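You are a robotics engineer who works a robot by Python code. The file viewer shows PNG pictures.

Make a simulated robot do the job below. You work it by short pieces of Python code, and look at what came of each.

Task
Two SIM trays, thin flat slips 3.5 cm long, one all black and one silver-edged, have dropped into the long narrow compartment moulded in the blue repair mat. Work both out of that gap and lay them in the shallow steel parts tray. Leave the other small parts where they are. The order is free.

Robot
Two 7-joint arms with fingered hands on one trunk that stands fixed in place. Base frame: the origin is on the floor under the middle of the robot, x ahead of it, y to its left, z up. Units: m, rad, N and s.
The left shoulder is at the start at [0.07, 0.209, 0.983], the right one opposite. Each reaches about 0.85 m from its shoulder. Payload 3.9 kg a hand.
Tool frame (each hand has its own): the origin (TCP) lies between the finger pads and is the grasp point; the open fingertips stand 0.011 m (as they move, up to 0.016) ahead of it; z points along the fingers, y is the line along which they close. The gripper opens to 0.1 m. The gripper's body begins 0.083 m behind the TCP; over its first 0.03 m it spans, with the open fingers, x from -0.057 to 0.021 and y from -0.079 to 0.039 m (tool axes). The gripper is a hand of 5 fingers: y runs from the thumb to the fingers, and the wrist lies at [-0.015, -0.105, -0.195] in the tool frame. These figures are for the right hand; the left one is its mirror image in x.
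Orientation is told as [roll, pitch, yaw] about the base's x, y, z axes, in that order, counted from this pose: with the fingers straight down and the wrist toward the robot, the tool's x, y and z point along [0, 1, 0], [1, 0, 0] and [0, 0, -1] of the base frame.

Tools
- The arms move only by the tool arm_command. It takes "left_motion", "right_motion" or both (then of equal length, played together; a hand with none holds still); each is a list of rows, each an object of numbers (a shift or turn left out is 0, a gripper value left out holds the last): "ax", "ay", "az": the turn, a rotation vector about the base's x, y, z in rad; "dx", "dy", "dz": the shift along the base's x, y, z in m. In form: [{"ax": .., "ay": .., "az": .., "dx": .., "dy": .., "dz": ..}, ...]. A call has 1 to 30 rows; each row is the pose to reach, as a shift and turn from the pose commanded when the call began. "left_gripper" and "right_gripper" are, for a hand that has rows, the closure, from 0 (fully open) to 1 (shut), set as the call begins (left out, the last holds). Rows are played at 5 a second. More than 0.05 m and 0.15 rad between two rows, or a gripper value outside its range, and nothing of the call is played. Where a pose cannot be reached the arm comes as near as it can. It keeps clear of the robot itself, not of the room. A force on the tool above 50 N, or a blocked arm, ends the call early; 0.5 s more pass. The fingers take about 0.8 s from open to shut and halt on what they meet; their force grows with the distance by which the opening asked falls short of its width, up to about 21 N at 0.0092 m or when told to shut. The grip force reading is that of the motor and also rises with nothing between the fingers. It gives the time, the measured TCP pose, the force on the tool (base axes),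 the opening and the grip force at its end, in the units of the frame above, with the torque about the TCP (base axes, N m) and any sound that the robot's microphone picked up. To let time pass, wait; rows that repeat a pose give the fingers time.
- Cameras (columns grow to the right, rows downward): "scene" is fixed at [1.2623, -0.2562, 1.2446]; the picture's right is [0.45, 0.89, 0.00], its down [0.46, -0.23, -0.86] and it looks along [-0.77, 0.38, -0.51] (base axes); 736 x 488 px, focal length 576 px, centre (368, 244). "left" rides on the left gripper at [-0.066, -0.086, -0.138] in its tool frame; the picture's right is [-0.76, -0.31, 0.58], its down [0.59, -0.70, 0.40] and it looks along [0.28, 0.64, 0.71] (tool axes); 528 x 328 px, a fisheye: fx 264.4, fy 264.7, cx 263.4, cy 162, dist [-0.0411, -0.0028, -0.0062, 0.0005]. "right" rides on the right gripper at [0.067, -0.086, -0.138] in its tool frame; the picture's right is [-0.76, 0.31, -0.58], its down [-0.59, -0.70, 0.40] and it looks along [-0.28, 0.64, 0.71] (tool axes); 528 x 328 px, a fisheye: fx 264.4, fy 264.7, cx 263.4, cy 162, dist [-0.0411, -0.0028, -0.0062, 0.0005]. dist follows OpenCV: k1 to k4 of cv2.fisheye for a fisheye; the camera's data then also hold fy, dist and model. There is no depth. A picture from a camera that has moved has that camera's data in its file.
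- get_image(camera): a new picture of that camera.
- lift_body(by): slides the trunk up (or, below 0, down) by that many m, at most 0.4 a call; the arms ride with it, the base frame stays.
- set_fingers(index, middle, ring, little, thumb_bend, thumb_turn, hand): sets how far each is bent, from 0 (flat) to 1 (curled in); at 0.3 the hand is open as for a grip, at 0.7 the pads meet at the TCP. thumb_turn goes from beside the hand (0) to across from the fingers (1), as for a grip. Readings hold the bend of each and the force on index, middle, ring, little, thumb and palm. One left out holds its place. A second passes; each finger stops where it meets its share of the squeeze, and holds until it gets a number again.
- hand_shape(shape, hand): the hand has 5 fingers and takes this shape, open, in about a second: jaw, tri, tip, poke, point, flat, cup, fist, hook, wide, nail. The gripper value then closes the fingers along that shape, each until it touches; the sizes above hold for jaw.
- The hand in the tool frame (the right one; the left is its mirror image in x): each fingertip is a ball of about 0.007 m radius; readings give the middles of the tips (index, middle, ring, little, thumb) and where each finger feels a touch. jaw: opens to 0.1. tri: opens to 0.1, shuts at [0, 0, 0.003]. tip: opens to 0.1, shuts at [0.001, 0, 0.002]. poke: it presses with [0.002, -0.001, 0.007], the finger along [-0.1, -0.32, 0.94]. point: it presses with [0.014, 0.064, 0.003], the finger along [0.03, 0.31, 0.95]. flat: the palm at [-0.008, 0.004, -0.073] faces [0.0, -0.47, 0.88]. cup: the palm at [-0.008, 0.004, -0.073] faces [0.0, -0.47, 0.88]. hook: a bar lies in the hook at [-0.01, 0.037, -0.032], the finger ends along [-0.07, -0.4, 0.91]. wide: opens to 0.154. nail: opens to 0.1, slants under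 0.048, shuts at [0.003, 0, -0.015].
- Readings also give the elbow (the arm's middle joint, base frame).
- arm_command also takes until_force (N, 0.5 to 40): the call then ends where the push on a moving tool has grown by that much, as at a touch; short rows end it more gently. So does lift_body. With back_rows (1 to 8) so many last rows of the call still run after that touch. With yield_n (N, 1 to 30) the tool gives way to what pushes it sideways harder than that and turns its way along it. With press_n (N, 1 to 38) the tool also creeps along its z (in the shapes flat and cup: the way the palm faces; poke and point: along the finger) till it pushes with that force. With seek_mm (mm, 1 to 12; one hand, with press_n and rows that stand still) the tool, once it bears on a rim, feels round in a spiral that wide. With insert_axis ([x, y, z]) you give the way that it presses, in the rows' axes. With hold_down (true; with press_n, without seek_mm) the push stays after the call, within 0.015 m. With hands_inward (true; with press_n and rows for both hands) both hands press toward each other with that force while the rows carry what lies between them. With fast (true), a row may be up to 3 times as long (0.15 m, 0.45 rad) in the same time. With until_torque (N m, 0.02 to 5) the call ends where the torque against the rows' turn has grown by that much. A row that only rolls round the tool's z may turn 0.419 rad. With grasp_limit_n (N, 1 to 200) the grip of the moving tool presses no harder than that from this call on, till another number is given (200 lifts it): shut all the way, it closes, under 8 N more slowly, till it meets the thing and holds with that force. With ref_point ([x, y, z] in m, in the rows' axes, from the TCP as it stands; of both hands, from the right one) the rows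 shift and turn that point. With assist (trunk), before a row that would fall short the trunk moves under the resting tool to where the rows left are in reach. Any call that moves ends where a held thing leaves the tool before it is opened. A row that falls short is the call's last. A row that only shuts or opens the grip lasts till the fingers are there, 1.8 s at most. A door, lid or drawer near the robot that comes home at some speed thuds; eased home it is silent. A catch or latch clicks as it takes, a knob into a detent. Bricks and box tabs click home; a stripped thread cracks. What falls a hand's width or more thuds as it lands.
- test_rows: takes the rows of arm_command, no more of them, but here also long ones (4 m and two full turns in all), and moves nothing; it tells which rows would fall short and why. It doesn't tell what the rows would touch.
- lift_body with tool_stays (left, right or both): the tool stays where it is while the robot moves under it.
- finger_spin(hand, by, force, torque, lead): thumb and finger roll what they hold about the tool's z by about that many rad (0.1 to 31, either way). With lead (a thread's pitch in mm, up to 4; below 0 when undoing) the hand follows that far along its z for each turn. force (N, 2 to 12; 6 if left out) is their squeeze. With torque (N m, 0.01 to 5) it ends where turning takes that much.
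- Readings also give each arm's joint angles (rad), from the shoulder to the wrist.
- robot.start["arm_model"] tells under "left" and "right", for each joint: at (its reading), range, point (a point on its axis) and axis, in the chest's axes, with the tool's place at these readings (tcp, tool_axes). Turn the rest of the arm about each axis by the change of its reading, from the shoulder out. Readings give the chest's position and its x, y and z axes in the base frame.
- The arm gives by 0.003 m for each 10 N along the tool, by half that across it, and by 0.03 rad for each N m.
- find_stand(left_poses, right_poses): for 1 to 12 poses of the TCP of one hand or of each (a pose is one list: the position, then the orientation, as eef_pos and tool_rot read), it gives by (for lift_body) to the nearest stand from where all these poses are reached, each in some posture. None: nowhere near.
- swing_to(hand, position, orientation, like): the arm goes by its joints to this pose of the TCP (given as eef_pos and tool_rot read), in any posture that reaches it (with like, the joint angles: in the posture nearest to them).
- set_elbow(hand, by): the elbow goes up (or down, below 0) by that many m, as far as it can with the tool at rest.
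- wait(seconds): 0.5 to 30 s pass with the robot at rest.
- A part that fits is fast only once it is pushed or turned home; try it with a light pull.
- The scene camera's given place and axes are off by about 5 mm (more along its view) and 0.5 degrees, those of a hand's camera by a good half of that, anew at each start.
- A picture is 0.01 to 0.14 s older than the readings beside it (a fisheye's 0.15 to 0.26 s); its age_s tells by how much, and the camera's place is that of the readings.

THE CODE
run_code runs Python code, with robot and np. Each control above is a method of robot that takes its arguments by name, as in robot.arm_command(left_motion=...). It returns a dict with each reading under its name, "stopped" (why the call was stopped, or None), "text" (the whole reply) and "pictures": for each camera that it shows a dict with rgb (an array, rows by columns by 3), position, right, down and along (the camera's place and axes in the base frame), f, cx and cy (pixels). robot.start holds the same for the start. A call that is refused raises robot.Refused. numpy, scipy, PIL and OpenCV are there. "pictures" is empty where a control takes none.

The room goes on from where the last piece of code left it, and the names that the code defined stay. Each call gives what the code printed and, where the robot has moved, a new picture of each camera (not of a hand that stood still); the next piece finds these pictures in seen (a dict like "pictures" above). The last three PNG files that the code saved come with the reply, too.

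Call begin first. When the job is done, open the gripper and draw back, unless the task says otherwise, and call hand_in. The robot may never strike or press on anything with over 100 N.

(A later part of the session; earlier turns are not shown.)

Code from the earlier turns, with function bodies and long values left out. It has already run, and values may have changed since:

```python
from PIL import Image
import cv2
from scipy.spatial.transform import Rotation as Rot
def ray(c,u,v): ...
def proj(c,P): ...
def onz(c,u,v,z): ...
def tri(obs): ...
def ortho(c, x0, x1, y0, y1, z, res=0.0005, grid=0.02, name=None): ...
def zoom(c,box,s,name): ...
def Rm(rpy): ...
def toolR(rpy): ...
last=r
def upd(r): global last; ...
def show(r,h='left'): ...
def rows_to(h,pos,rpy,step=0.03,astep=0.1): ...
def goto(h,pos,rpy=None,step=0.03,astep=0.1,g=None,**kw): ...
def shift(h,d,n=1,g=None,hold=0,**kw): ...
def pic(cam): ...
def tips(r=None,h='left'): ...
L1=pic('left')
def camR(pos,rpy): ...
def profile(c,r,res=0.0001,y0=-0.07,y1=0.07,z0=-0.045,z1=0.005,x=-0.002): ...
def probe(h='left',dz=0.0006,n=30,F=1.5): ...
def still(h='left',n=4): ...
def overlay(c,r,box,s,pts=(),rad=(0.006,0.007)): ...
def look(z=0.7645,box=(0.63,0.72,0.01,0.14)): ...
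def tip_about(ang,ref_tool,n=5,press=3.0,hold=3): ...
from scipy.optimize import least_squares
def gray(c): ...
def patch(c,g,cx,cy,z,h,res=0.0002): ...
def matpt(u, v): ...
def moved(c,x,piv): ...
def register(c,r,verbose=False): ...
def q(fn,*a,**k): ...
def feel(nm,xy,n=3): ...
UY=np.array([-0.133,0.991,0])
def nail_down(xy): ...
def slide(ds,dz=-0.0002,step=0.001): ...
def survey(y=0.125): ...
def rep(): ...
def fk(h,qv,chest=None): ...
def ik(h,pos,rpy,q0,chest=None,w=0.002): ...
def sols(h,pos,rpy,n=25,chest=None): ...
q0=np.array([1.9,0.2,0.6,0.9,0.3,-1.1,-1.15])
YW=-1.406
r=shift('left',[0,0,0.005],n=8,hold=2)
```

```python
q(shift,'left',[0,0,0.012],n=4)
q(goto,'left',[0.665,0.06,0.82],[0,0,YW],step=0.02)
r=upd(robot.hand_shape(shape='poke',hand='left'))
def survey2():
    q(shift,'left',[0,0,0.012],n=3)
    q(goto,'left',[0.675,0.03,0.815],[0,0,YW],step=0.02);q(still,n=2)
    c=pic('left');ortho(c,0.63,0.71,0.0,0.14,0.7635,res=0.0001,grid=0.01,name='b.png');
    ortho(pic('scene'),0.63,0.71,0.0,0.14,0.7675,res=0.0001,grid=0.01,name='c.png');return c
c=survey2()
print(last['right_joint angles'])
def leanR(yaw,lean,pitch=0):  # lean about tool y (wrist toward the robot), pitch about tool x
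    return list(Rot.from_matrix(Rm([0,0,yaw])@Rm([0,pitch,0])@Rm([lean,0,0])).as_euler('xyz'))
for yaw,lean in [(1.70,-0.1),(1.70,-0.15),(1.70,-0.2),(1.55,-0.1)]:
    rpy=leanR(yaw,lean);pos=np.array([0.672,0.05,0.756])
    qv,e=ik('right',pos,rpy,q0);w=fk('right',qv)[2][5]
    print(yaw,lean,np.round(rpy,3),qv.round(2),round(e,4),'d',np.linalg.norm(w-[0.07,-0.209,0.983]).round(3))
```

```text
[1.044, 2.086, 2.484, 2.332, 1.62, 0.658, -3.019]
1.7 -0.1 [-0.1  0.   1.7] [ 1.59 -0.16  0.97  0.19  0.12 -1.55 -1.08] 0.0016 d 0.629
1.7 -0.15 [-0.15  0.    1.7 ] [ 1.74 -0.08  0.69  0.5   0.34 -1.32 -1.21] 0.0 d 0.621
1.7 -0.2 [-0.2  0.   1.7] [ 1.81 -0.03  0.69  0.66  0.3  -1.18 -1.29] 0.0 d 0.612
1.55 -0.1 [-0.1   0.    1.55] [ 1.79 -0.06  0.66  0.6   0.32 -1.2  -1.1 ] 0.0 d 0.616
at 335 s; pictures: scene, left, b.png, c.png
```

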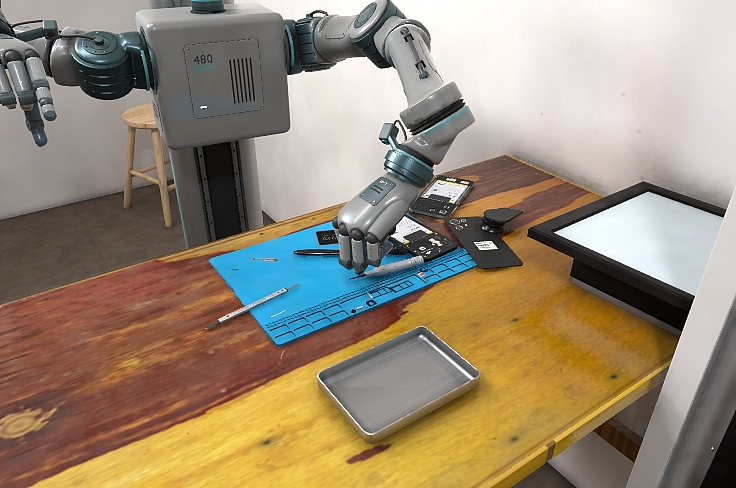

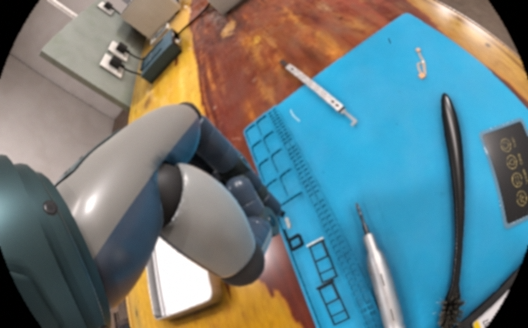

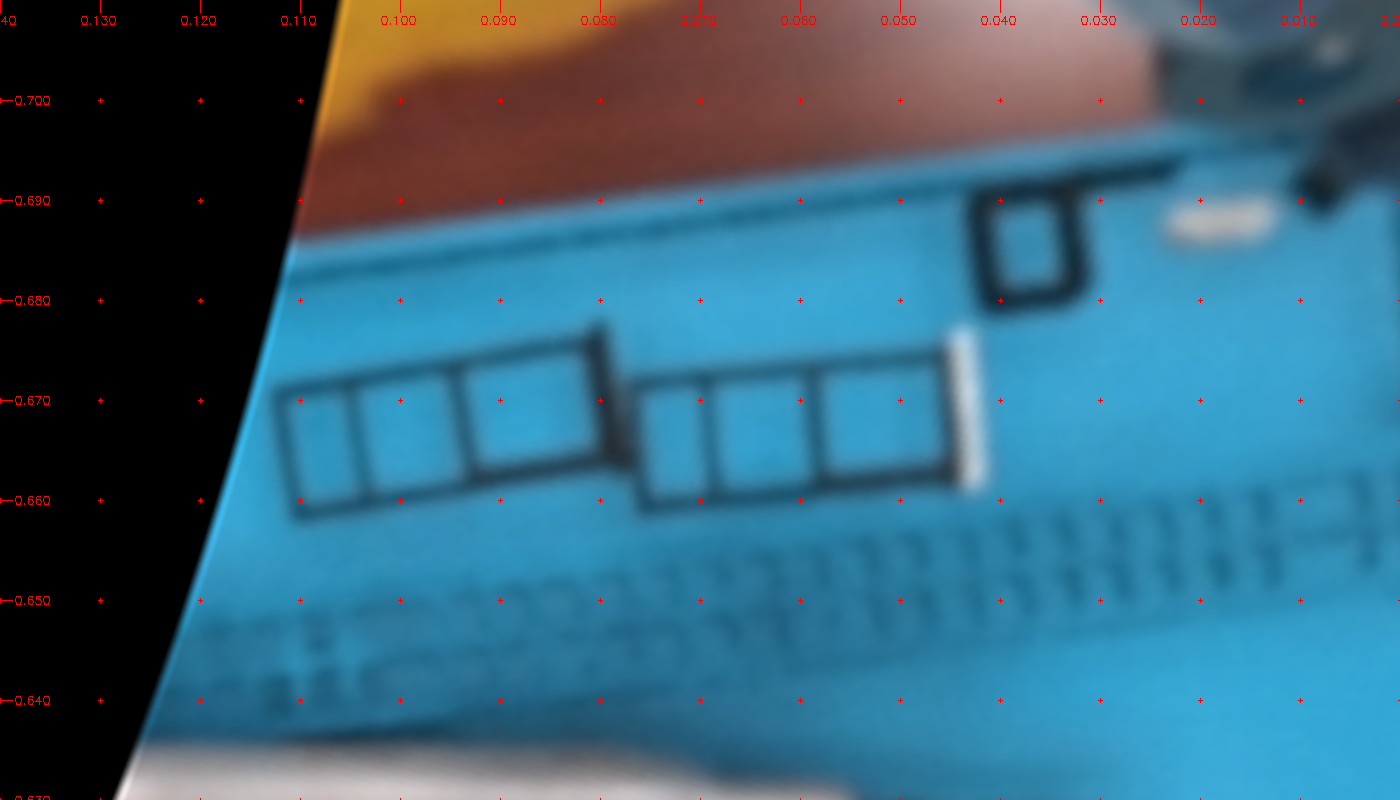

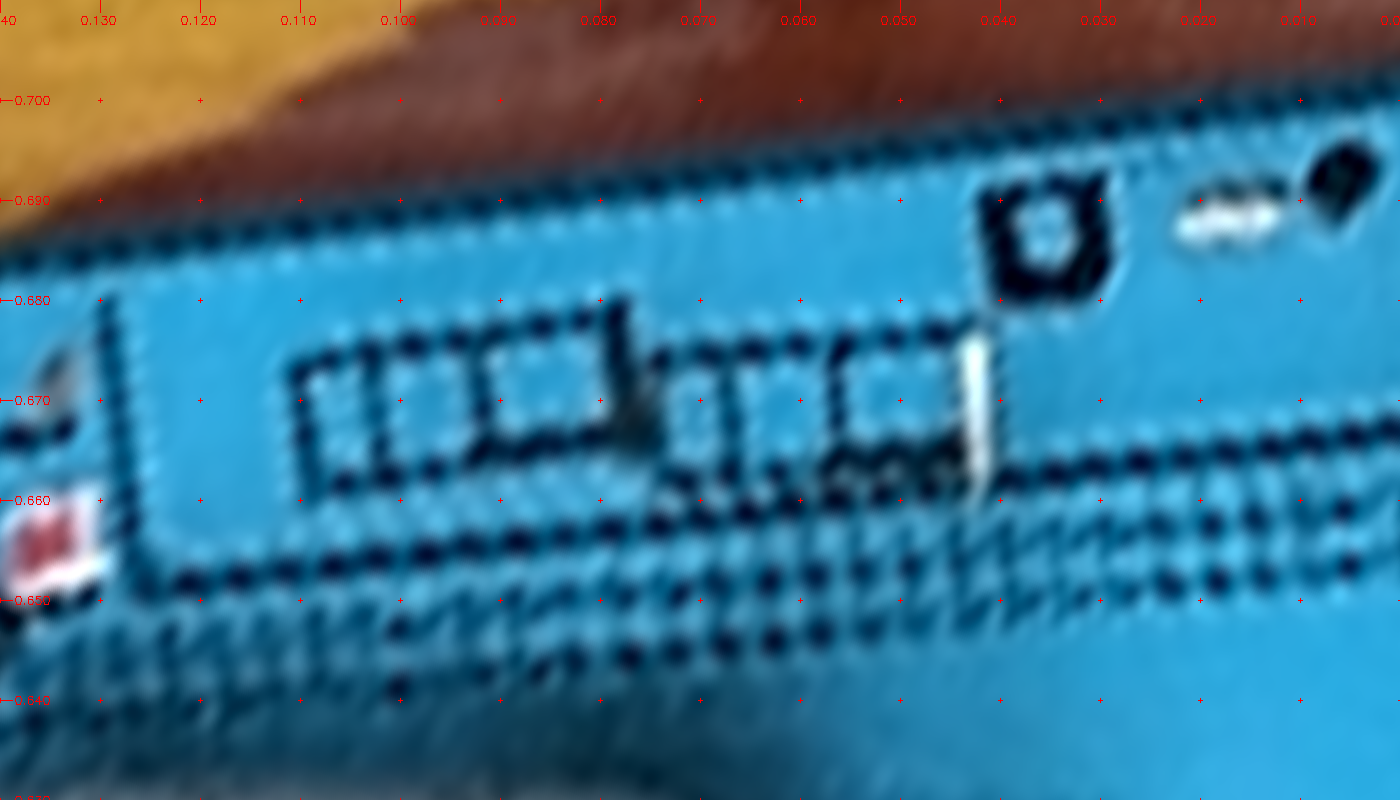

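```python
q(goto,'left',[0.665,0.06,0.85],[0,0,YW],step=0.02)
r=upd(robot.hand_shape(shape='nail',hand='left'))
for g in (0.3,0.4,0.45,0.5,0.6):
    r=q(shift,'left',[0,0,0],g=g,hold=4);print(g,r['left_finger_gap'],r['left_fingertips'][0],r['left_fingertips'][4],r['left_bend'])
for b in (0.6,0.66,0.7,0.75,0.8,0.85):
    r=upd(robot.set_fingers(index=b,hand='left'));print('index',b,r['left_finger_gap'],r['left_fingertips'][0],r['left_fingertips'][4],r['left_bend'])
r=upd(robot.set_fingers(index=0.5,hand='left'))
for b in (0.45,0.6,0.7,0.8,0.9):
    r=upd(robot.set_fingers(thumb_bend=b,hand='left'));print('thumb',b,r['left_finger_gap'],r['left_fingertips'][0],r['left_fingertips'][4],r['left_bend'])
```

```text
0.3 0.0706 [0.0001, 0.0421, 0.0025] [0.0006, -0.0432, 0.0023] [0.44, 0.91, 0.94, 0.96, 0.4, 1.0]
0.4 0.0601 [0.0001, 0.0361, -0.0048] [-0.0004, -0.0378, -0.0058] [0.5, 0.91, 0.94, 0.96, 0.37, 1.0]
0.45 0.0551 [-0.0001, 0.034, -0.0087] [0.0004, -0.0351, -0.0094] [0.54, 0.91, 0.94, 0.96, 0.37, 1.0]
0.5 0.0499 [-0.0011, 0.0323, -0.0127] [-0.001, -0.0319, -0.0126] [0.57, 0.91, 0.93, 0.96, 0.4, 1.0]
0.6 0.0406 [-0.0006, 0.0287, -0.0144] [-0.0003, -0.0291, -0.0142] [0.64, 0.91, 0.94, 0.96, 0.44, 1.0]
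index 0.6 0.038 [-0.0036, 0.0261, -0.0108] [-0.0003, -0.0291, -0.0142] [0.66, 0.91, 0.94, 0.96, 0.44, 1.0]
index 0.66 0.0353 [-0.008, 0.0213, -0.0081] [-0.0003, -0.0291, -0.0142] [0.68, 0.91, 0.94, 0.96, 0.44, 1.0]
index 0.7 0.0323 [-0.0074, 0.0191, -0.0066] [-0.0003, -0.0291, -0.0142] [0.7, 0.91, 0.94, 0.96, 0.44, 1.0]
index 0.75 0.0286 [-0.0071, 0.0156, -0.006] [-0.0003, -0.0291, -0.0142] [0.72, 0.91, 0.94, 0.96, 0.44, 1.0]
index 0.8 0.0247 [-0.0073, 0.011, -0.0056] [-0.0003, -0.0291, -0.0142] [0.73, 0.91, 0.94, 0.96, 0.44, 1.0]
index 0.85 0.0214 [-0.0072, 0.007, -0.0077] [-0.0003, -0.0291, -0.0142] [0.75, 0.91, 0.94, 0.96, 0.44, 1.0]
thumb 0.45 0.0294 [-0.0067, 0.0158, -0.0009] [0.0003, -0.0269, -0.0109] [0.7, 0.91, 0.94, 0.96, 0.45, 1.0]
thumb 0.6 0.0193 [-0.0055, 0.0177, -0.0018] [0.0034, -0.0146, -0.0081] [0.68, 0.91, 0.94, 0.96, 0.53, 1.0]
thumb 0.7 0.0154 [-0.0055, 0.0177, -0.0018] [0.0081, -0.0105, -0.0049] [0.68, 0.91, 0.94, 0.96, 0.59, 1.0]
thumb 0.8 0.0126 [-0.0055, 0.0177, -0.0018] [0.0067, -0.0078, -0.0016] [0.68, 0.91, 0.94, 0.96, 0.64, 1.0]
thumb 0.9 0.0101 [-0.0055, 0.0177, -0.0018] [0.0064, -0.0052, -0.0023] [0.68, 0.91, 0.94, 0.96, 0.65, 1.0]
at 361 s; pictures: scene, left
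```

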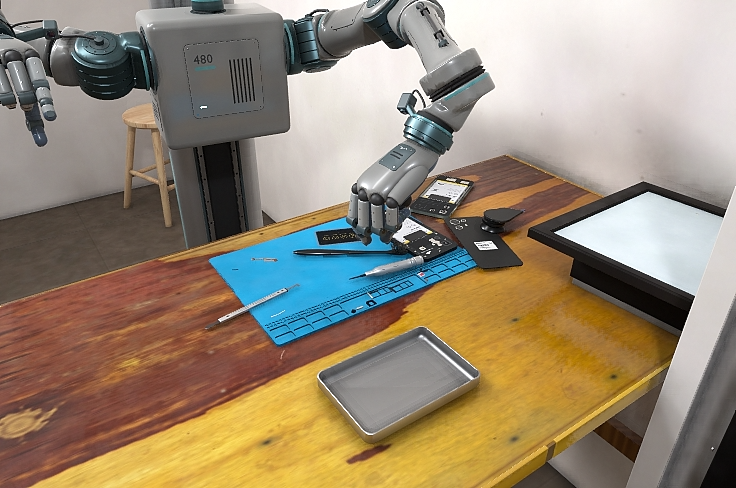

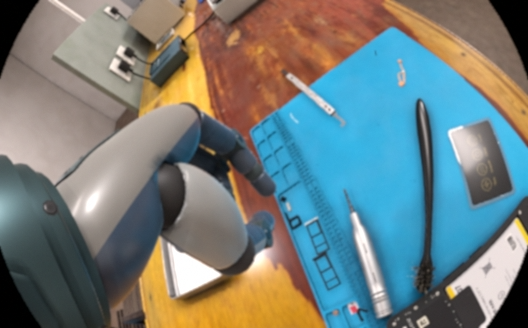

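```python
r=upd(robot.hand_shape(shape='poke',hand='left'));q(still,n=5);print(last['left_fingertips'][0])
def nail_down2(xy):
    q(goto,'left',[xy[0]+0.0021,xy[1]+0.0059,0.80],[0,0,YW],step=0.015)
    q(goto,'left',[xy[0]+0.0021,xy[1]+0.0059,0.781],[0,0,YW],step=0.008)
    q(goto,'left',[xy[0]+0.0021,xy[1]+0.0059,0.776],None,step=0.01)
    r=probe(dz=0.0005,n=20,F=1.5);rep();return r
nail_down2((0.670,0.0855))
slide([UY*0.016,-UY*0.003])
q(shift,'left',[0,0,0.012],n=3)
q(goto,'left',[0.675,0.055,0.82],[0,0,YW],step=0.02);q(still,n=2)
c=pic('left');ortho(c,0.63,0.71,0.0,0.14,0.7635,res=0.0001,grid=0.01,name='b.png');
```

```text
[-0.0024, 0.0023, -0.0001]
t 369.7 stop stopped in row 14 (left hand): the force on the tool changed by as much as was asked; the commanded pose now lies on the row's line, as far along as the tool got pos [0.6737, 0.0911, 0.7697] rot [0.0, -0.001, -1.403] F [-0.1, -0.6, 1.7] None gap 0.0 gf 0.0 ff [1.0, 0.0, 0.1, 0.0, 0.0, 0.0]
[[0.6717 0.0884 0.7698]
 [0.6669 0.093  0.8083]] [-0.0024, 0.0023, -0.0001] [-0.0064, -0.003, -0.0386] [[-0.0057, 0.0046, 0.0082], None, None, None, None]
 touch base [0.6688 0.0856 0.7615]
t 373.8 stop None pos [0.6696, 0.1039, 0.7696] rot [0.0, -0.001, -1.403] F [0.3, -0.6, 0.0] None gap 0.0 gf 0.1 ff [0.1, 0.0, 0.0, 0.0, 0.0, 0.1]
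None
at 376 s; pictures: scene, left, b.png
```

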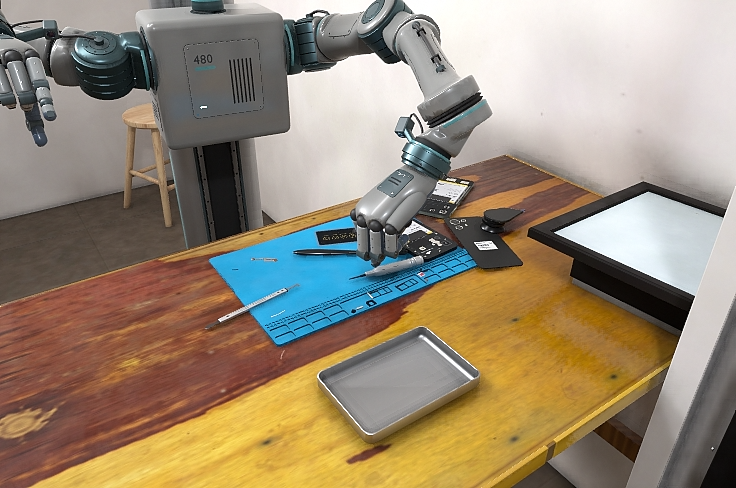

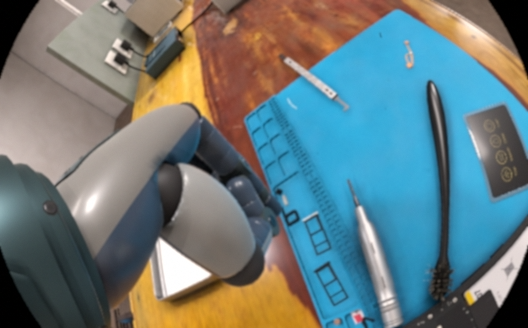

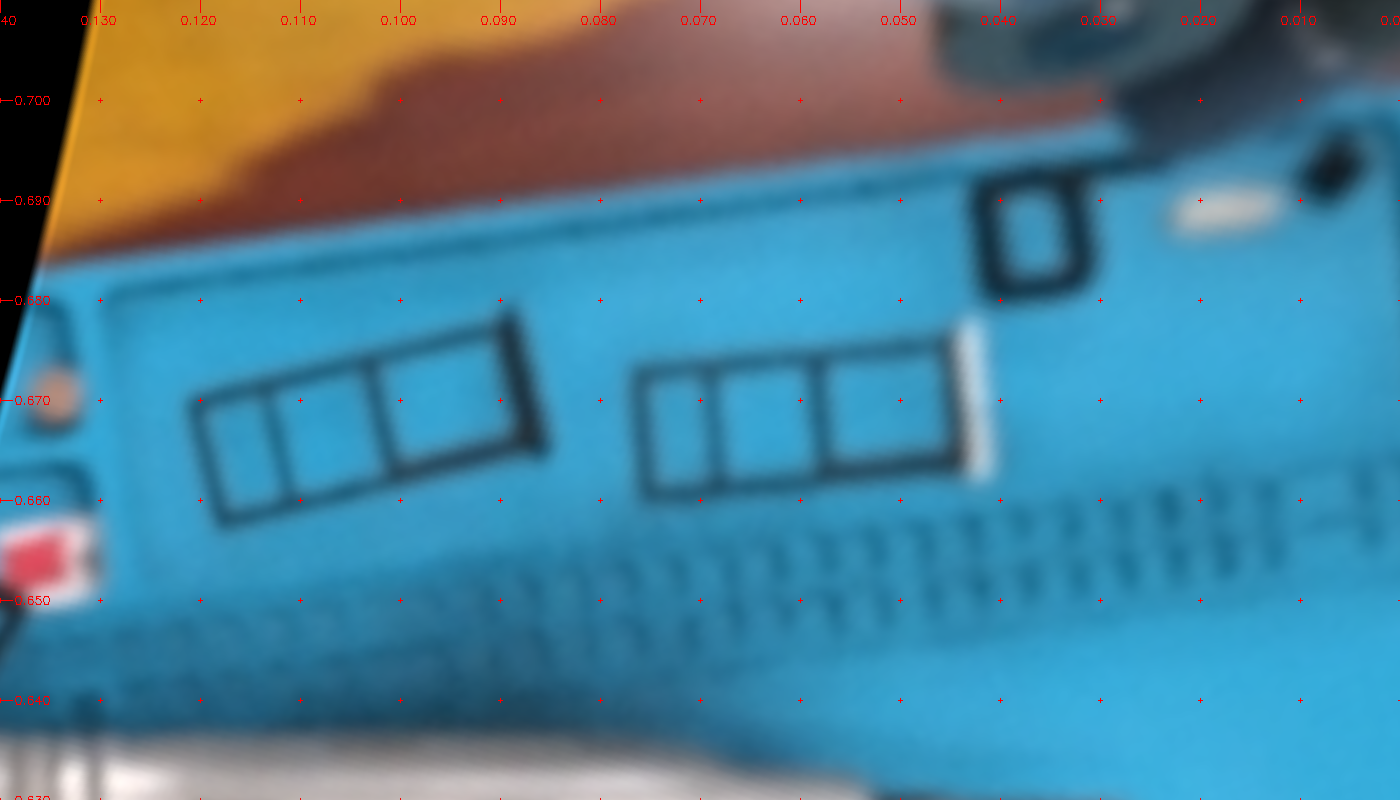

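```python
nail_down2((0.669,0.095))
slide([UY*0.0115,-UY*0.003])
q(shift,'left',[0,0,0.012],n=3)
q(goto,'left',[0.675,0.06,0.82],[0,0,YW],step=0.02);q(still,n=2)
c=pic('left');ortho(c,0.63,0.71,0.0,0.14,0.7635,res=0.0001,grid=0.01,name='b.png');
q(goto,'left',[0.65,0.12,0.95],[0,0,-1.2])
q(goto,'left',[0.52,0.32,1.02],[0,0,-0.9]);show(last);print(last['left_joint angles'])
q(goto,'right',[0.56,-0.20,1.02],[0,-0.1,0.1]);print(last['right_joint angles'])
qv,e=ik('right',np.array([0.60,-0.08,1.0]),[0,0,1.2],q0);print(qv.round(2),e)
try:
    r=upd(robot.swing_to(hand='right',position=[0.60,-0.08,1.0],orientation=[0,0,1.2],like=[float(a) for a in qv]));show(r,'right');print(r['right_joint angles'])
except robot.Refused as e: print('refused',e)
for lean in (-0.12,-0.16,-0.2):
    print(lean,robot.test_rows(right_motion=rows_to('right',[0.672,0.058,0.756],[lean,0,1.66]))['text'])
```

```text
t 382.8 stop stopped in row 15 (left hand): the force on the tool changed by as much as was asked; the commanded pose now lies on the row's line, as far along as the tool got pos [0.672, 0.1021, 0.7705] rot [0.001, -0.003, -1.41] F [0.3, -0.2, 0.6] None gap 0.0 gf 0.1 ff [0.5, 0.0, 0.1, 0.0, 0.1, 0.1]
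[[0.6688 0.0999 0.7702]
 [0.6651 0.1041 0.8091]] [-0.0035, 0.0017, 0.0003] [-0.0064, -0.003, -0.0386] [[-0.0058, 0.0055, 0.009], None, None, None, None]
 touch base [0.6672 0.0957 0.7615]
t 386.3 stop None pos [0.6703, 0.1112, 0.7686] rot [0.001, -0.003, -1.41] F [1.3, 0.3, 1.2] None gap 0.0 gf 0.1 ff [1.7, 0.1, 0.0, 0.0, 0.0, 0.1]
[[-0.0065, 0.0018, 0.0073], None, None, None, None]
t 392.7 stop None pos [0.5201, 0.3209, 1.0204] rot [-0.006, -0.003, -0.899] F [-0.3, 0.2, 0.8] None gap 0.0 gf 0.1 ff [0.1, 0.1, 0.0, 0.0, 0.0, 0.0]
[2.967, 0.852, 0.264, 1.463, 0.037, -1.457, -0.45]
[1.873, 1.026, 1.869, 1.829, 0.806, 1.815, -3.016]
[ 2.45  0.4   0.7   1.19  0.16 -1.33 -0.52] 1.9748563915187753e-06
t 398.5 stop None pos [0.6009, -0.0806, 0.9994] rot [0.002, -0.002, 1.2] F [-1.1, 0.7, 0.6] None gap 0.0996 gf 0.1 ff [0.1, 0.0, 0.0, 0.1, 0.0, 0.1]
[2.457, 0.396, 0.693, 1.19, 0.178, -1.325, -0.531]
-0.12 every row is in reach
right fingertips at the last pose, as now bent (base frame): [[0.665, 0.113, 0.756], [0.677, 0.047, 0.789], [0.691, 0.044, 0.799], [0.699, 0.045, 0.808], [0.677, 0.001, 0.754]]
-0.16 every row is in reach
right fingertips at the last pose, as now bent (base frame): [[0.665, 0.113, 0.756], [0.676, 0.047, 0.79], [0.69, 0.044, 0.8], [0.697, 0.045, 0.809], [0.677, 0.001, 0.754]]
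-0.2 every row is in reach
right fingertips at the last pose, as now bent (base frame): [[0.665, 0.113, 0.756], [0.675, 0.047, 0.79], [0.688, 0.044, 0.801], [0.695, 0.045, 0.81], [0.677, 0.001, 0.754]]
at 398 s; pictures: scene, right, left, b.png
```

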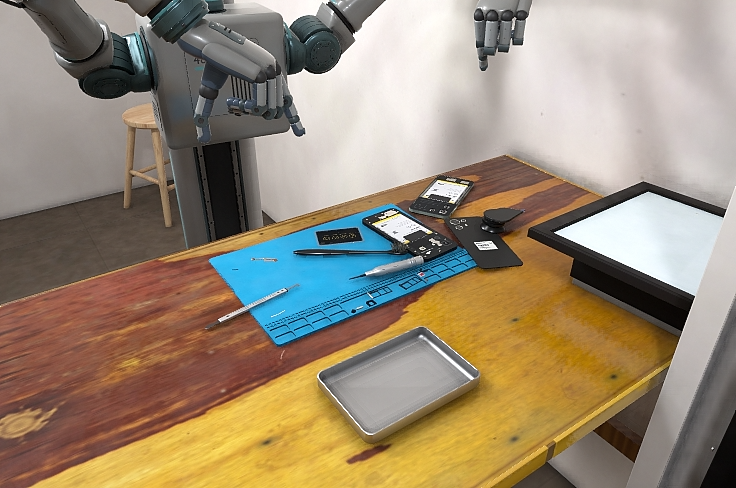

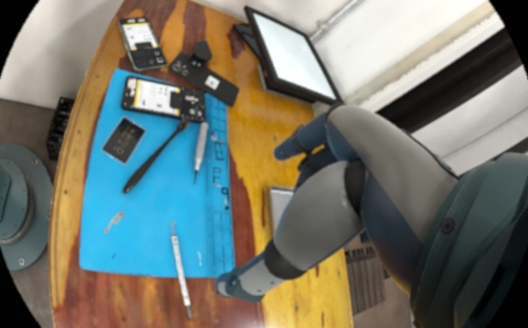

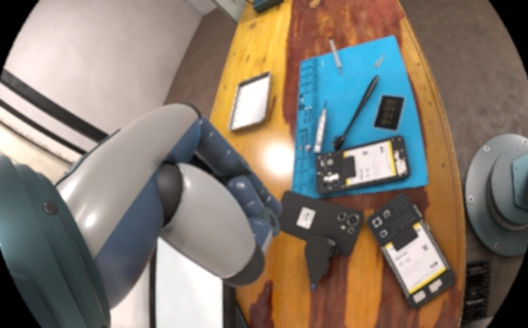

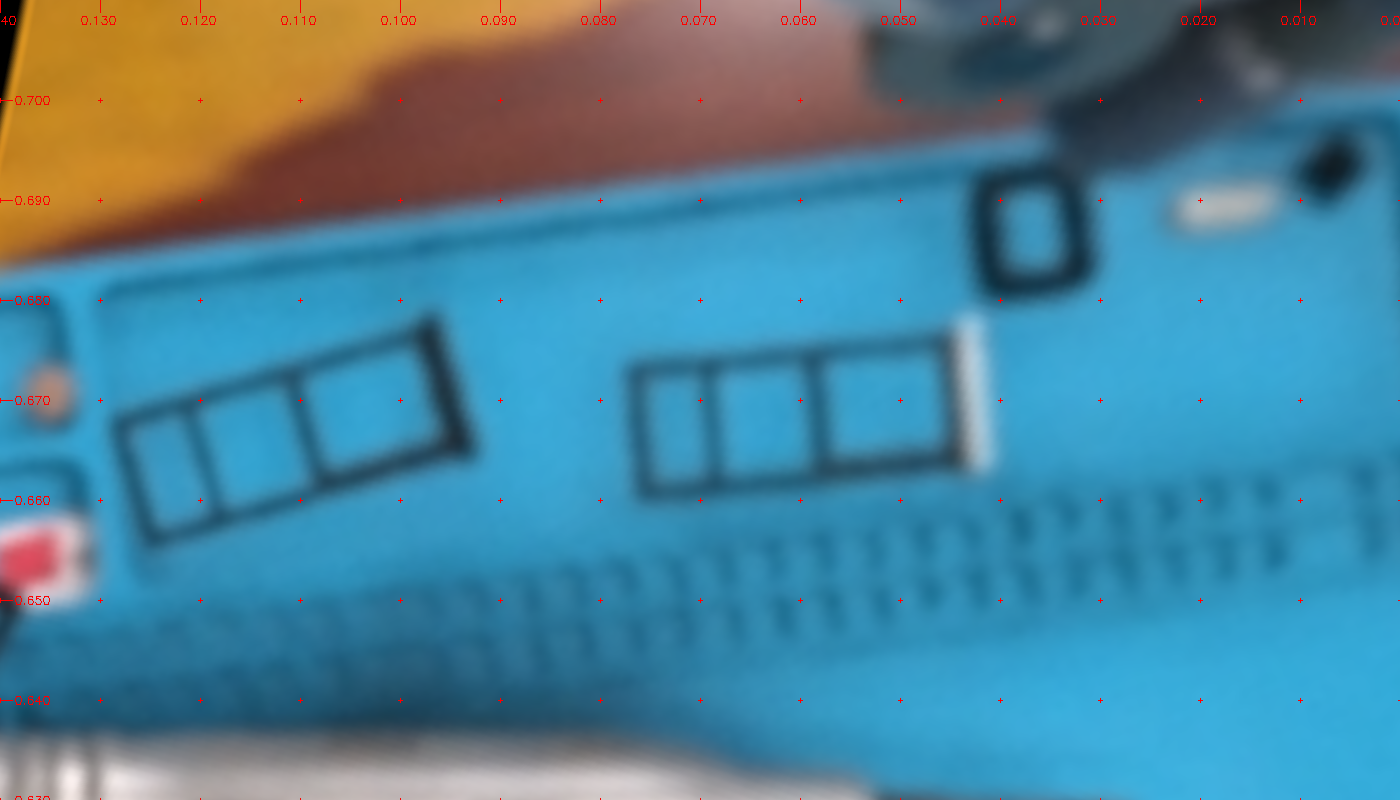

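```python
H='right'
def rep(h=None):
    h=h or H;r=last;print(tips(r,h).round(4)[[0,4]],r[h+'_fingertips'][0],r[h+'_fingertips'][4],r.get(h+'_touch'))
    for t in (r.get(h+'_touch') or []):
        if t is not None:print(' touch base',(np.array(r[h+'_eef_pos'])+toolR(r[h+'_tool_rot'])@t).round(4))
ROFF=np.zeros(3)
def picR():
    c=dict(pic('right'));c['position']=np.array(c['position'])+toolR(last['right_tool_rot'])@ROFF;return c
def lookR(z=0.7635,box=(0.62,0.72,0.0,0.14)):
    c=picR();bx=(170,140,310,280);s=7
    im=np.array(Image.fromarray(c['rgb']).crop(bx).resize((140*s,140*s),Image.BICUBIC))
    f=lambda uv:(int(round((uv[0]+0.5-bx[0])*s)),int(round((uv[1]+0.5-bx[1])*s)))
    T=tips(last,'right')
    for i,ra in zip((0,4),(0.006,0.007)):
        uv=proj(c,T[i]);d=np.linalg.norm(T[i]-c['position'])
        cv2.circle(im,f(uv),int(c['f']*ra/d*s),(0,255,0),1);cv2.drawMarker(im,f(uv),(0,255,0),cv2.MARKER_CROSS,8,1)
    Image.fromarray(im).save('a.png')
    ortho(c,*box,z,res=0.000125,grid=0.01,name='b.png')
    zoom(pic('scene'),(330,250,440,320),10,'c.png');return c
RP=[-0.15,-0.02,1.67]
def tcp_for(centre,rpy,off=(0.002,0.002,-0.006)): return np.array(centre)-toolR(rpy)@np.array(off)
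r=goto(H,tcp_for([0.665,0.05,0.86],RP),RP,g=0.64,grasp_limit_n=4)
r=goto(H,tcp_for([0.6692,0.058,0.80],RP),RP,step=0.012)
r=goto(H,tcp_for([0.6692,0.058,0.774],RP),RP,step=0.006)
r=still(H,n=3);rep();print(r['right_joint angles'])
c=lookR()
```

```text
t 400.4 stop None pos [0.6659, 0.048, 0.8549] rot [-0.155, -0.017, 1.669] F [-0.2, -0.3, -0.5] None gap 0.0379 gf 0.1 ff [0.0, 0.0, 0.0, 0.0, 0.0, 0.0]
t 402.1 stop None pos [0.6729, 0.0585, 0.7935] rot [-0.144, -0.026, 1.667] F [0.2, 0.7, -0.7] None gap 0.0364 gf 0.0 ff [0.0, 0.1, 0.1, 0.0, 0.0, 0.0]
t 403.5 stop None pos [0.6726, 0.0558, 0.7697] rot [-0.151, -0.019, 1.675] F [-0.1, 0.7, 0.1] None gap 0.0364 gf 0.1 ff [0.1, 0.1, 0.1, 0.0, 0.0, 0.0]
t 404.1 stop None pos [0.6725, 0.0559, 0.7699] rot [-0.153, -0.02, 1.676] F [-0.5, -1.1, 0.4] [-0.07, -0.15, 0.08] gap 0.0364 gf 0.0 ff [0.0, 0.0, 0.0, 0.0, 0.0, 0.0]
[[0.6658 0.0814 0.7841]
 [0.6714 0.0282 0.7837]] [0.0019, 0.0263, -0.0141] [0.0018, -0.0271, -0.0148] None
[1.735, -0.042, 0.86, 0.522, 0.164, -1.3, -1.148]
at 404 s; pictures: scene, right, a.png, b.png, c.png
```

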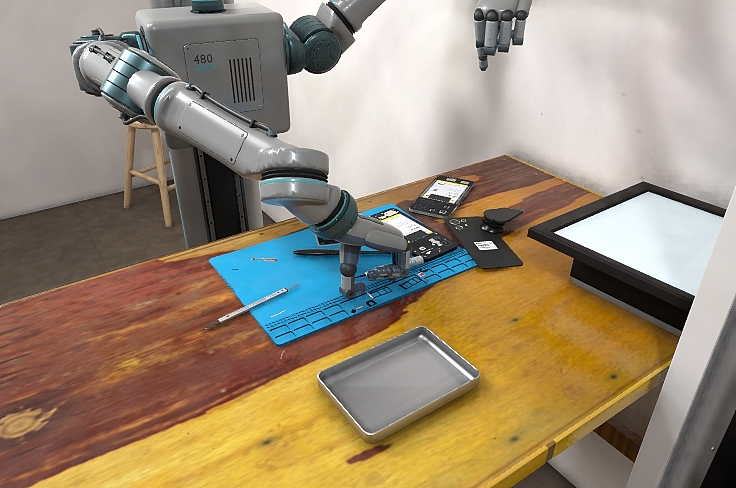

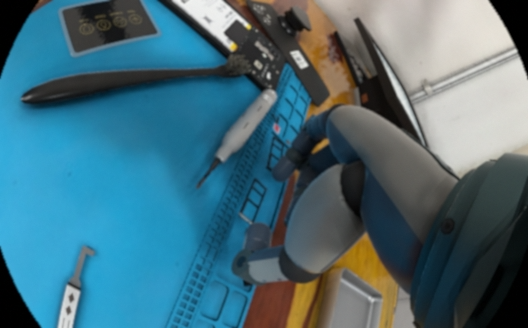

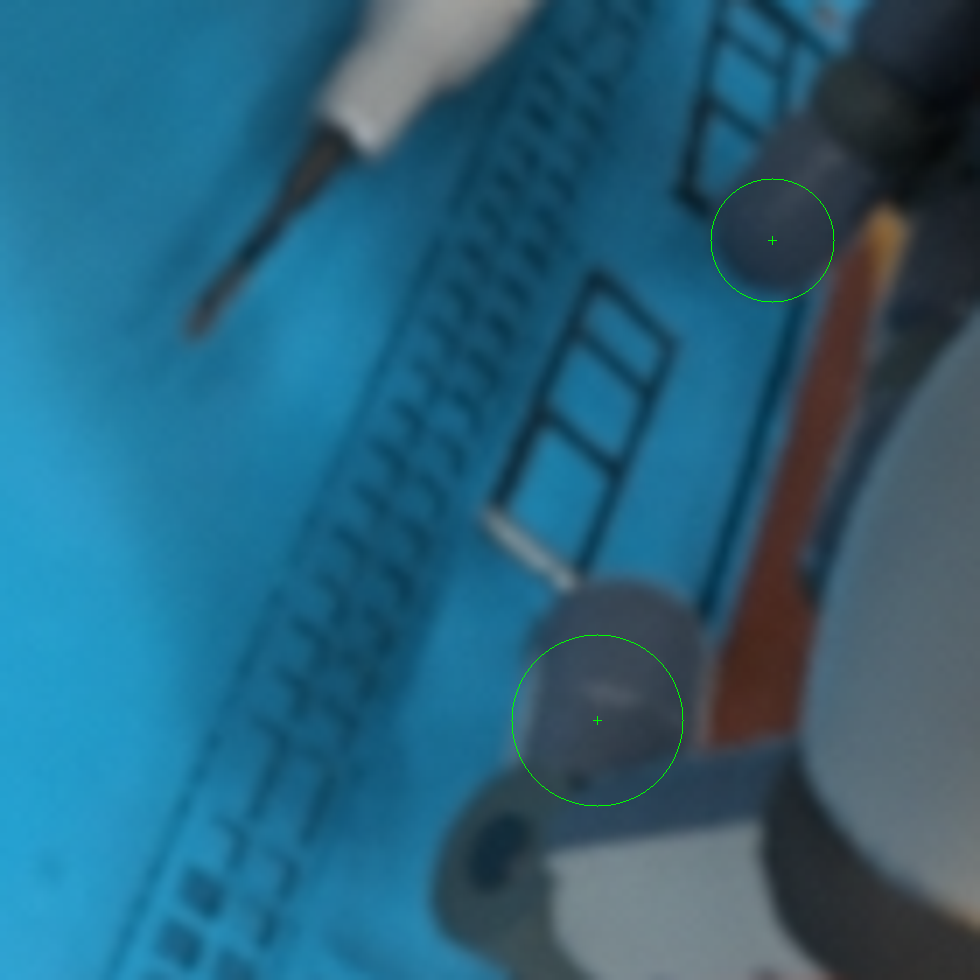

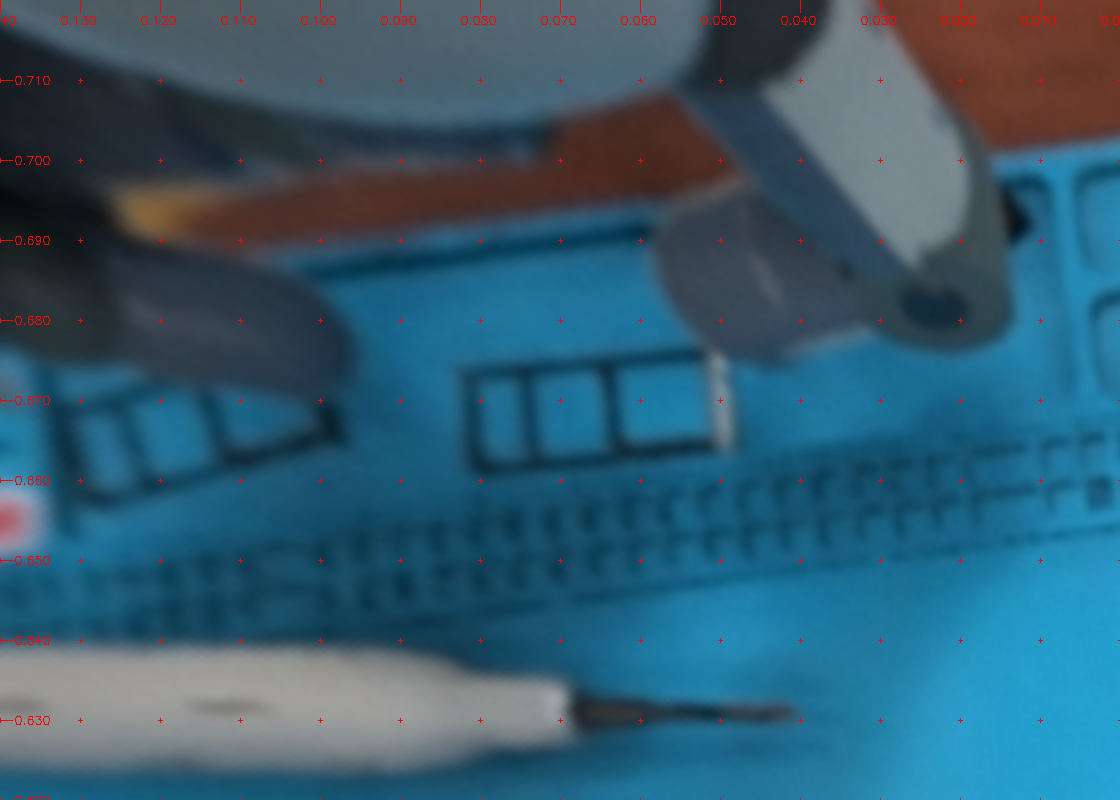

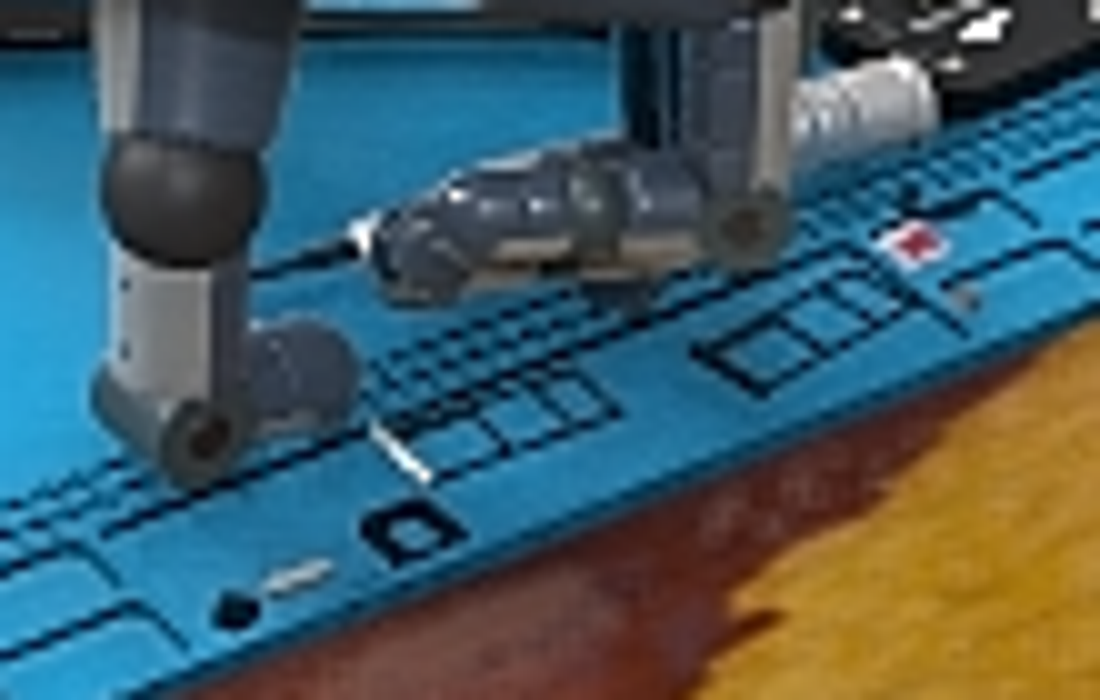

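```python
cR=pic('right');rR=last;Sx=pic('scene')
px=lambda X,Y:(170+X/7-0.5,140+Y/7-0.5)
LM=[((597,272),(0.6603,0.0750,0.763)),((677,343),(0.6732,0.0760,0.763)),((487,513),(0.6628,0.0412,0.764)),((543,413),(0.6620,0.0567,0.7632)),((618,472),(0.6747,0.0579,0.7632)),((683,197),(0.6643,0.0924,0.764)),((822,15),(0.6712,0.134,0.7635))]
obs=[(np.array(px(*a)),np.array(b)) for a,b in LM]
print([ (proj(cR,b)-a).round(1) for a,b in obs])
Rt=toolR(rR['right_tool_rot'])
def f(x):
    cc=moved(cR,np.r_[Rt@x[:3],Rt@x[3:]],np.array(cR['position']))
    return np.r_[np.concatenate([(proj(cc,b)-a)/0.7 for a,b in obs]),x[:3]/0.003,x[3:]/0.006]
s=least_squares(f,np.zeros(6),x_scale=1e-3);print(s.x.round(4),f(s.x).round(1))
cc=moved(cR,np.r_[Rt@s.x[:3],Rt@s.x[3:]],np.array(cR['position']))
T=tips(rR,'right');print('pred',proj(cc,T[0]),proj(cc,T[4]),'obs',px(778,228),px(619,669))
# scene check
for nm,P in [('index nail',T[0]+[0,-0.001,-0.008]),('thumb nail',T[4]+[0,0.003,-0.008]),('cap far end',(0.6785,0.0425,0.764)),('cap near end',(0.6628,0.0412,0.764)),('tail far',(0.6732,0.0760,0.763))]:
    print(nm,((proj(Sx,np.array(P)+[0,0,0.004])+0.5-[330,250])*10).round())
Image.fromarray(np.vstack([np.array(Image.fromarray(L1['rgb'])),cR['rgb'][:,::-1]])).resize((1056,1312),Image.BICUBIC).save('a.png')
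```

```text
[array([-4.5,  4.6]), array([-3.9,  5.8]), array([-6.1,  8.5]), array([-5.7,  4.7]), array([-3.5,  7.2]), array([-3.3,  3. ]), array([-1.5,  3.9])]
[ 0.0029 -0.008  -0.003   0.0004  0.0001  0.0037] [-0.2 -0.6 -0.2  0.5 -0.7  2.1 -1.  -2.   1.2  1.1  0.2 -2.   0.9  1.2
  1.  -2.7 -1.   0.1  0.   0.6]
pred [282.93141881 168.85474414] [260.07797591 233.55828751] obs (280.6428571428571, 172.07142857142856) (257.92857142857144, 235.07142857142856)
index nail [627. 301.]
thumb nail [337. 412.]
cap far end [432. 486.]
cap near end [374. 430.]
tail far [624. 411.]
at 404 s; pictures: a.png
```

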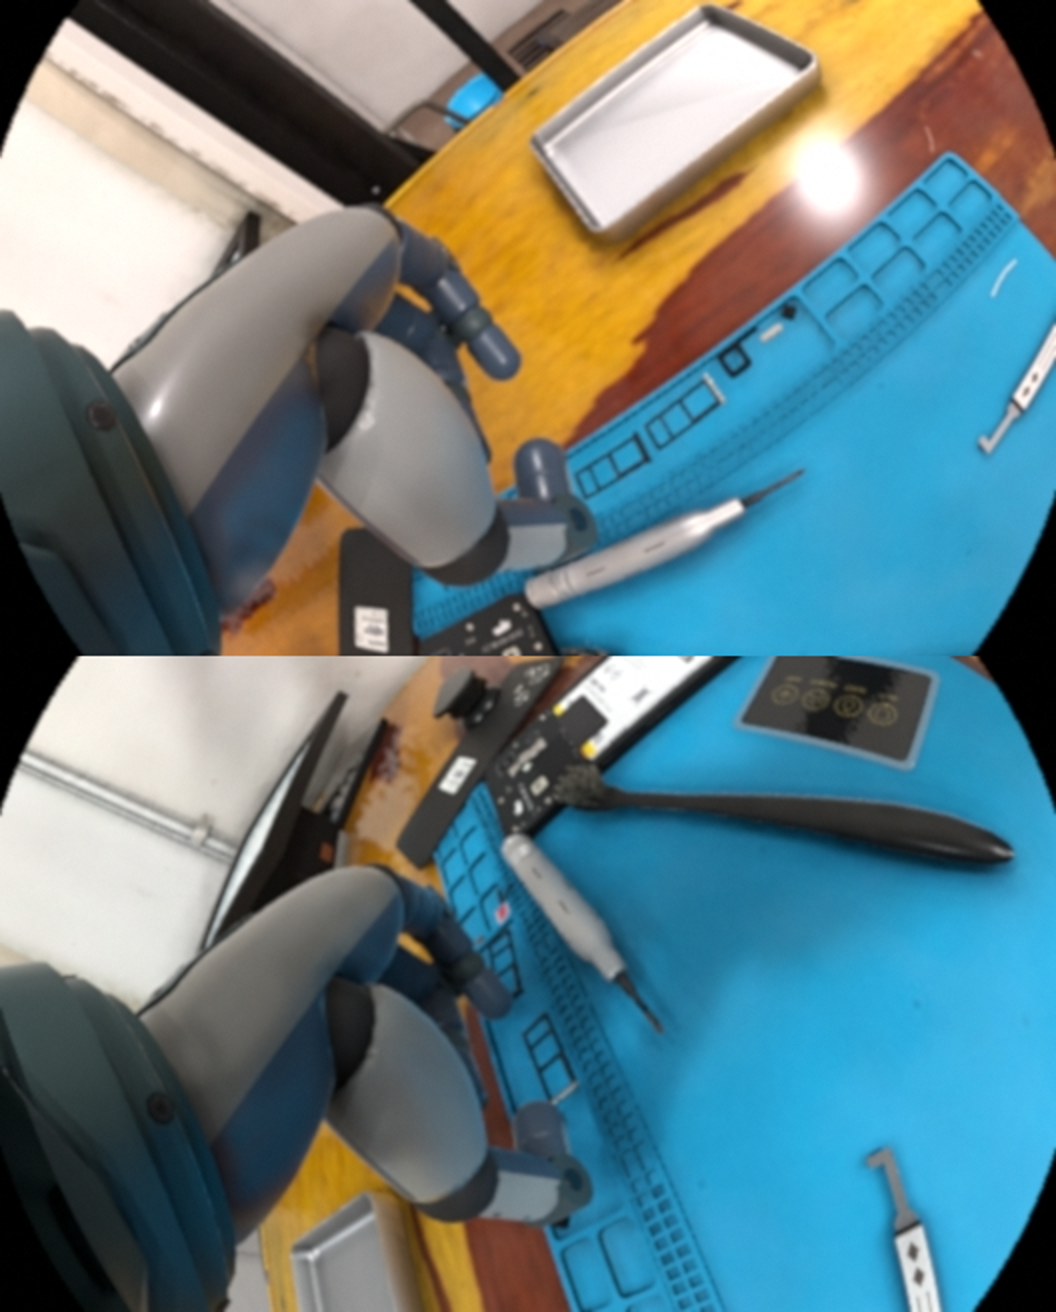

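```python
XR=s.x.copy()
def picR():
    c=pic('right');Rt=toolR(last['right_tool_rot']);return moved(c,np.r_[Rt@XR[:3],Rt@XR[3:]],np.array(c['position']))
def tip_about(ang,ref_tool,n=2,press=3.0,hold=4,h=None):
    h=h or H
    R=toolR(last[h+'_tool_rot']);ax=np.cross(R[:,1],[0,0,-1]);ax/=np.linalg.norm(ax);ref=R@np.array(ref_tool)
    rows=[dict(ax=ax[0]*ang*t,ay=ax[1]*ang*t,az=ax[2]*ang*t) for t in list(np.arange(1,n+1)/n)+[1.]*hold]
    r=upd(robot.arm_command(**{h+'_motion':rows},ref_point=list(map(float,ref)),press_n=press));show(r,h);rep(h);return r
r=shift(H,[-0.0007,0.002,-0.008],n=4,hold=1)
r=probe(H,dz=0.0005,n=22,F=1.8);rep()
r=upd(robot.arm_command(right_motion=[{}]*6,press_n=3));show(r,H);rep()
c=lookR()
```

```text
t 405.2 stop None pos [0.6717, 0.0581, 0.7605] rot [-0.151, -0.02, 1.676] F [-0.5, -0.4, -0.1] None gap 0.0364 gf 0.1 ff [0.0, 0.1, 0.0, 0.0, 0.0, 0.0]
t 408.4 stop stopped in row 13 (right hand): the force on the tool changed by as much as was asked; the commanded pose now lies on the row's line, as far along as the tool got pos [0.6724, 0.0574, 0.757] rot [-0.151, -0.02, 1.676] F [1.0, 0.2, 0.5] None gap 0.0364 gf 0.0 ff [0.9, 0.0, 0.0, 0.0, 0.0, 0.1]
[[0.6655 0.0819 0.7707]
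 [0.6713 0.0297 0.7708]] [0.0023, 0.0254, -0.0137] [0.0018, -0.0271, -0.0148] [[0.0049, 0.026, -0.0045], None, None, None, None]
 touch base [0.6642 0.0826 0.7612]
t 409.8 stop None pos [0.6724, 0.0579, 0.7566] rot [-0.154, -0.023, 1.675] F [0.4, 0.6, 2.8] [0.88, 0.55, 2.69] gap 0.0363 gf 0.1 ff [3.3, 0.0, 0.0, 0.0, 0.0, 0.1]
[[0.6654 0.0824 0.7704]
 [0.6712 0.0302 0.7703]] [0.0023, 0.0254, -0.0137] [0.0018, -0.0271, -0.0148] [[0.0049, 0.0242, -0.006], None, None, None, None]
 touch base [0.6642 0.0812 0.7623]
at 410 s; pictures: scene, right, a.png, b.png, c.png
```

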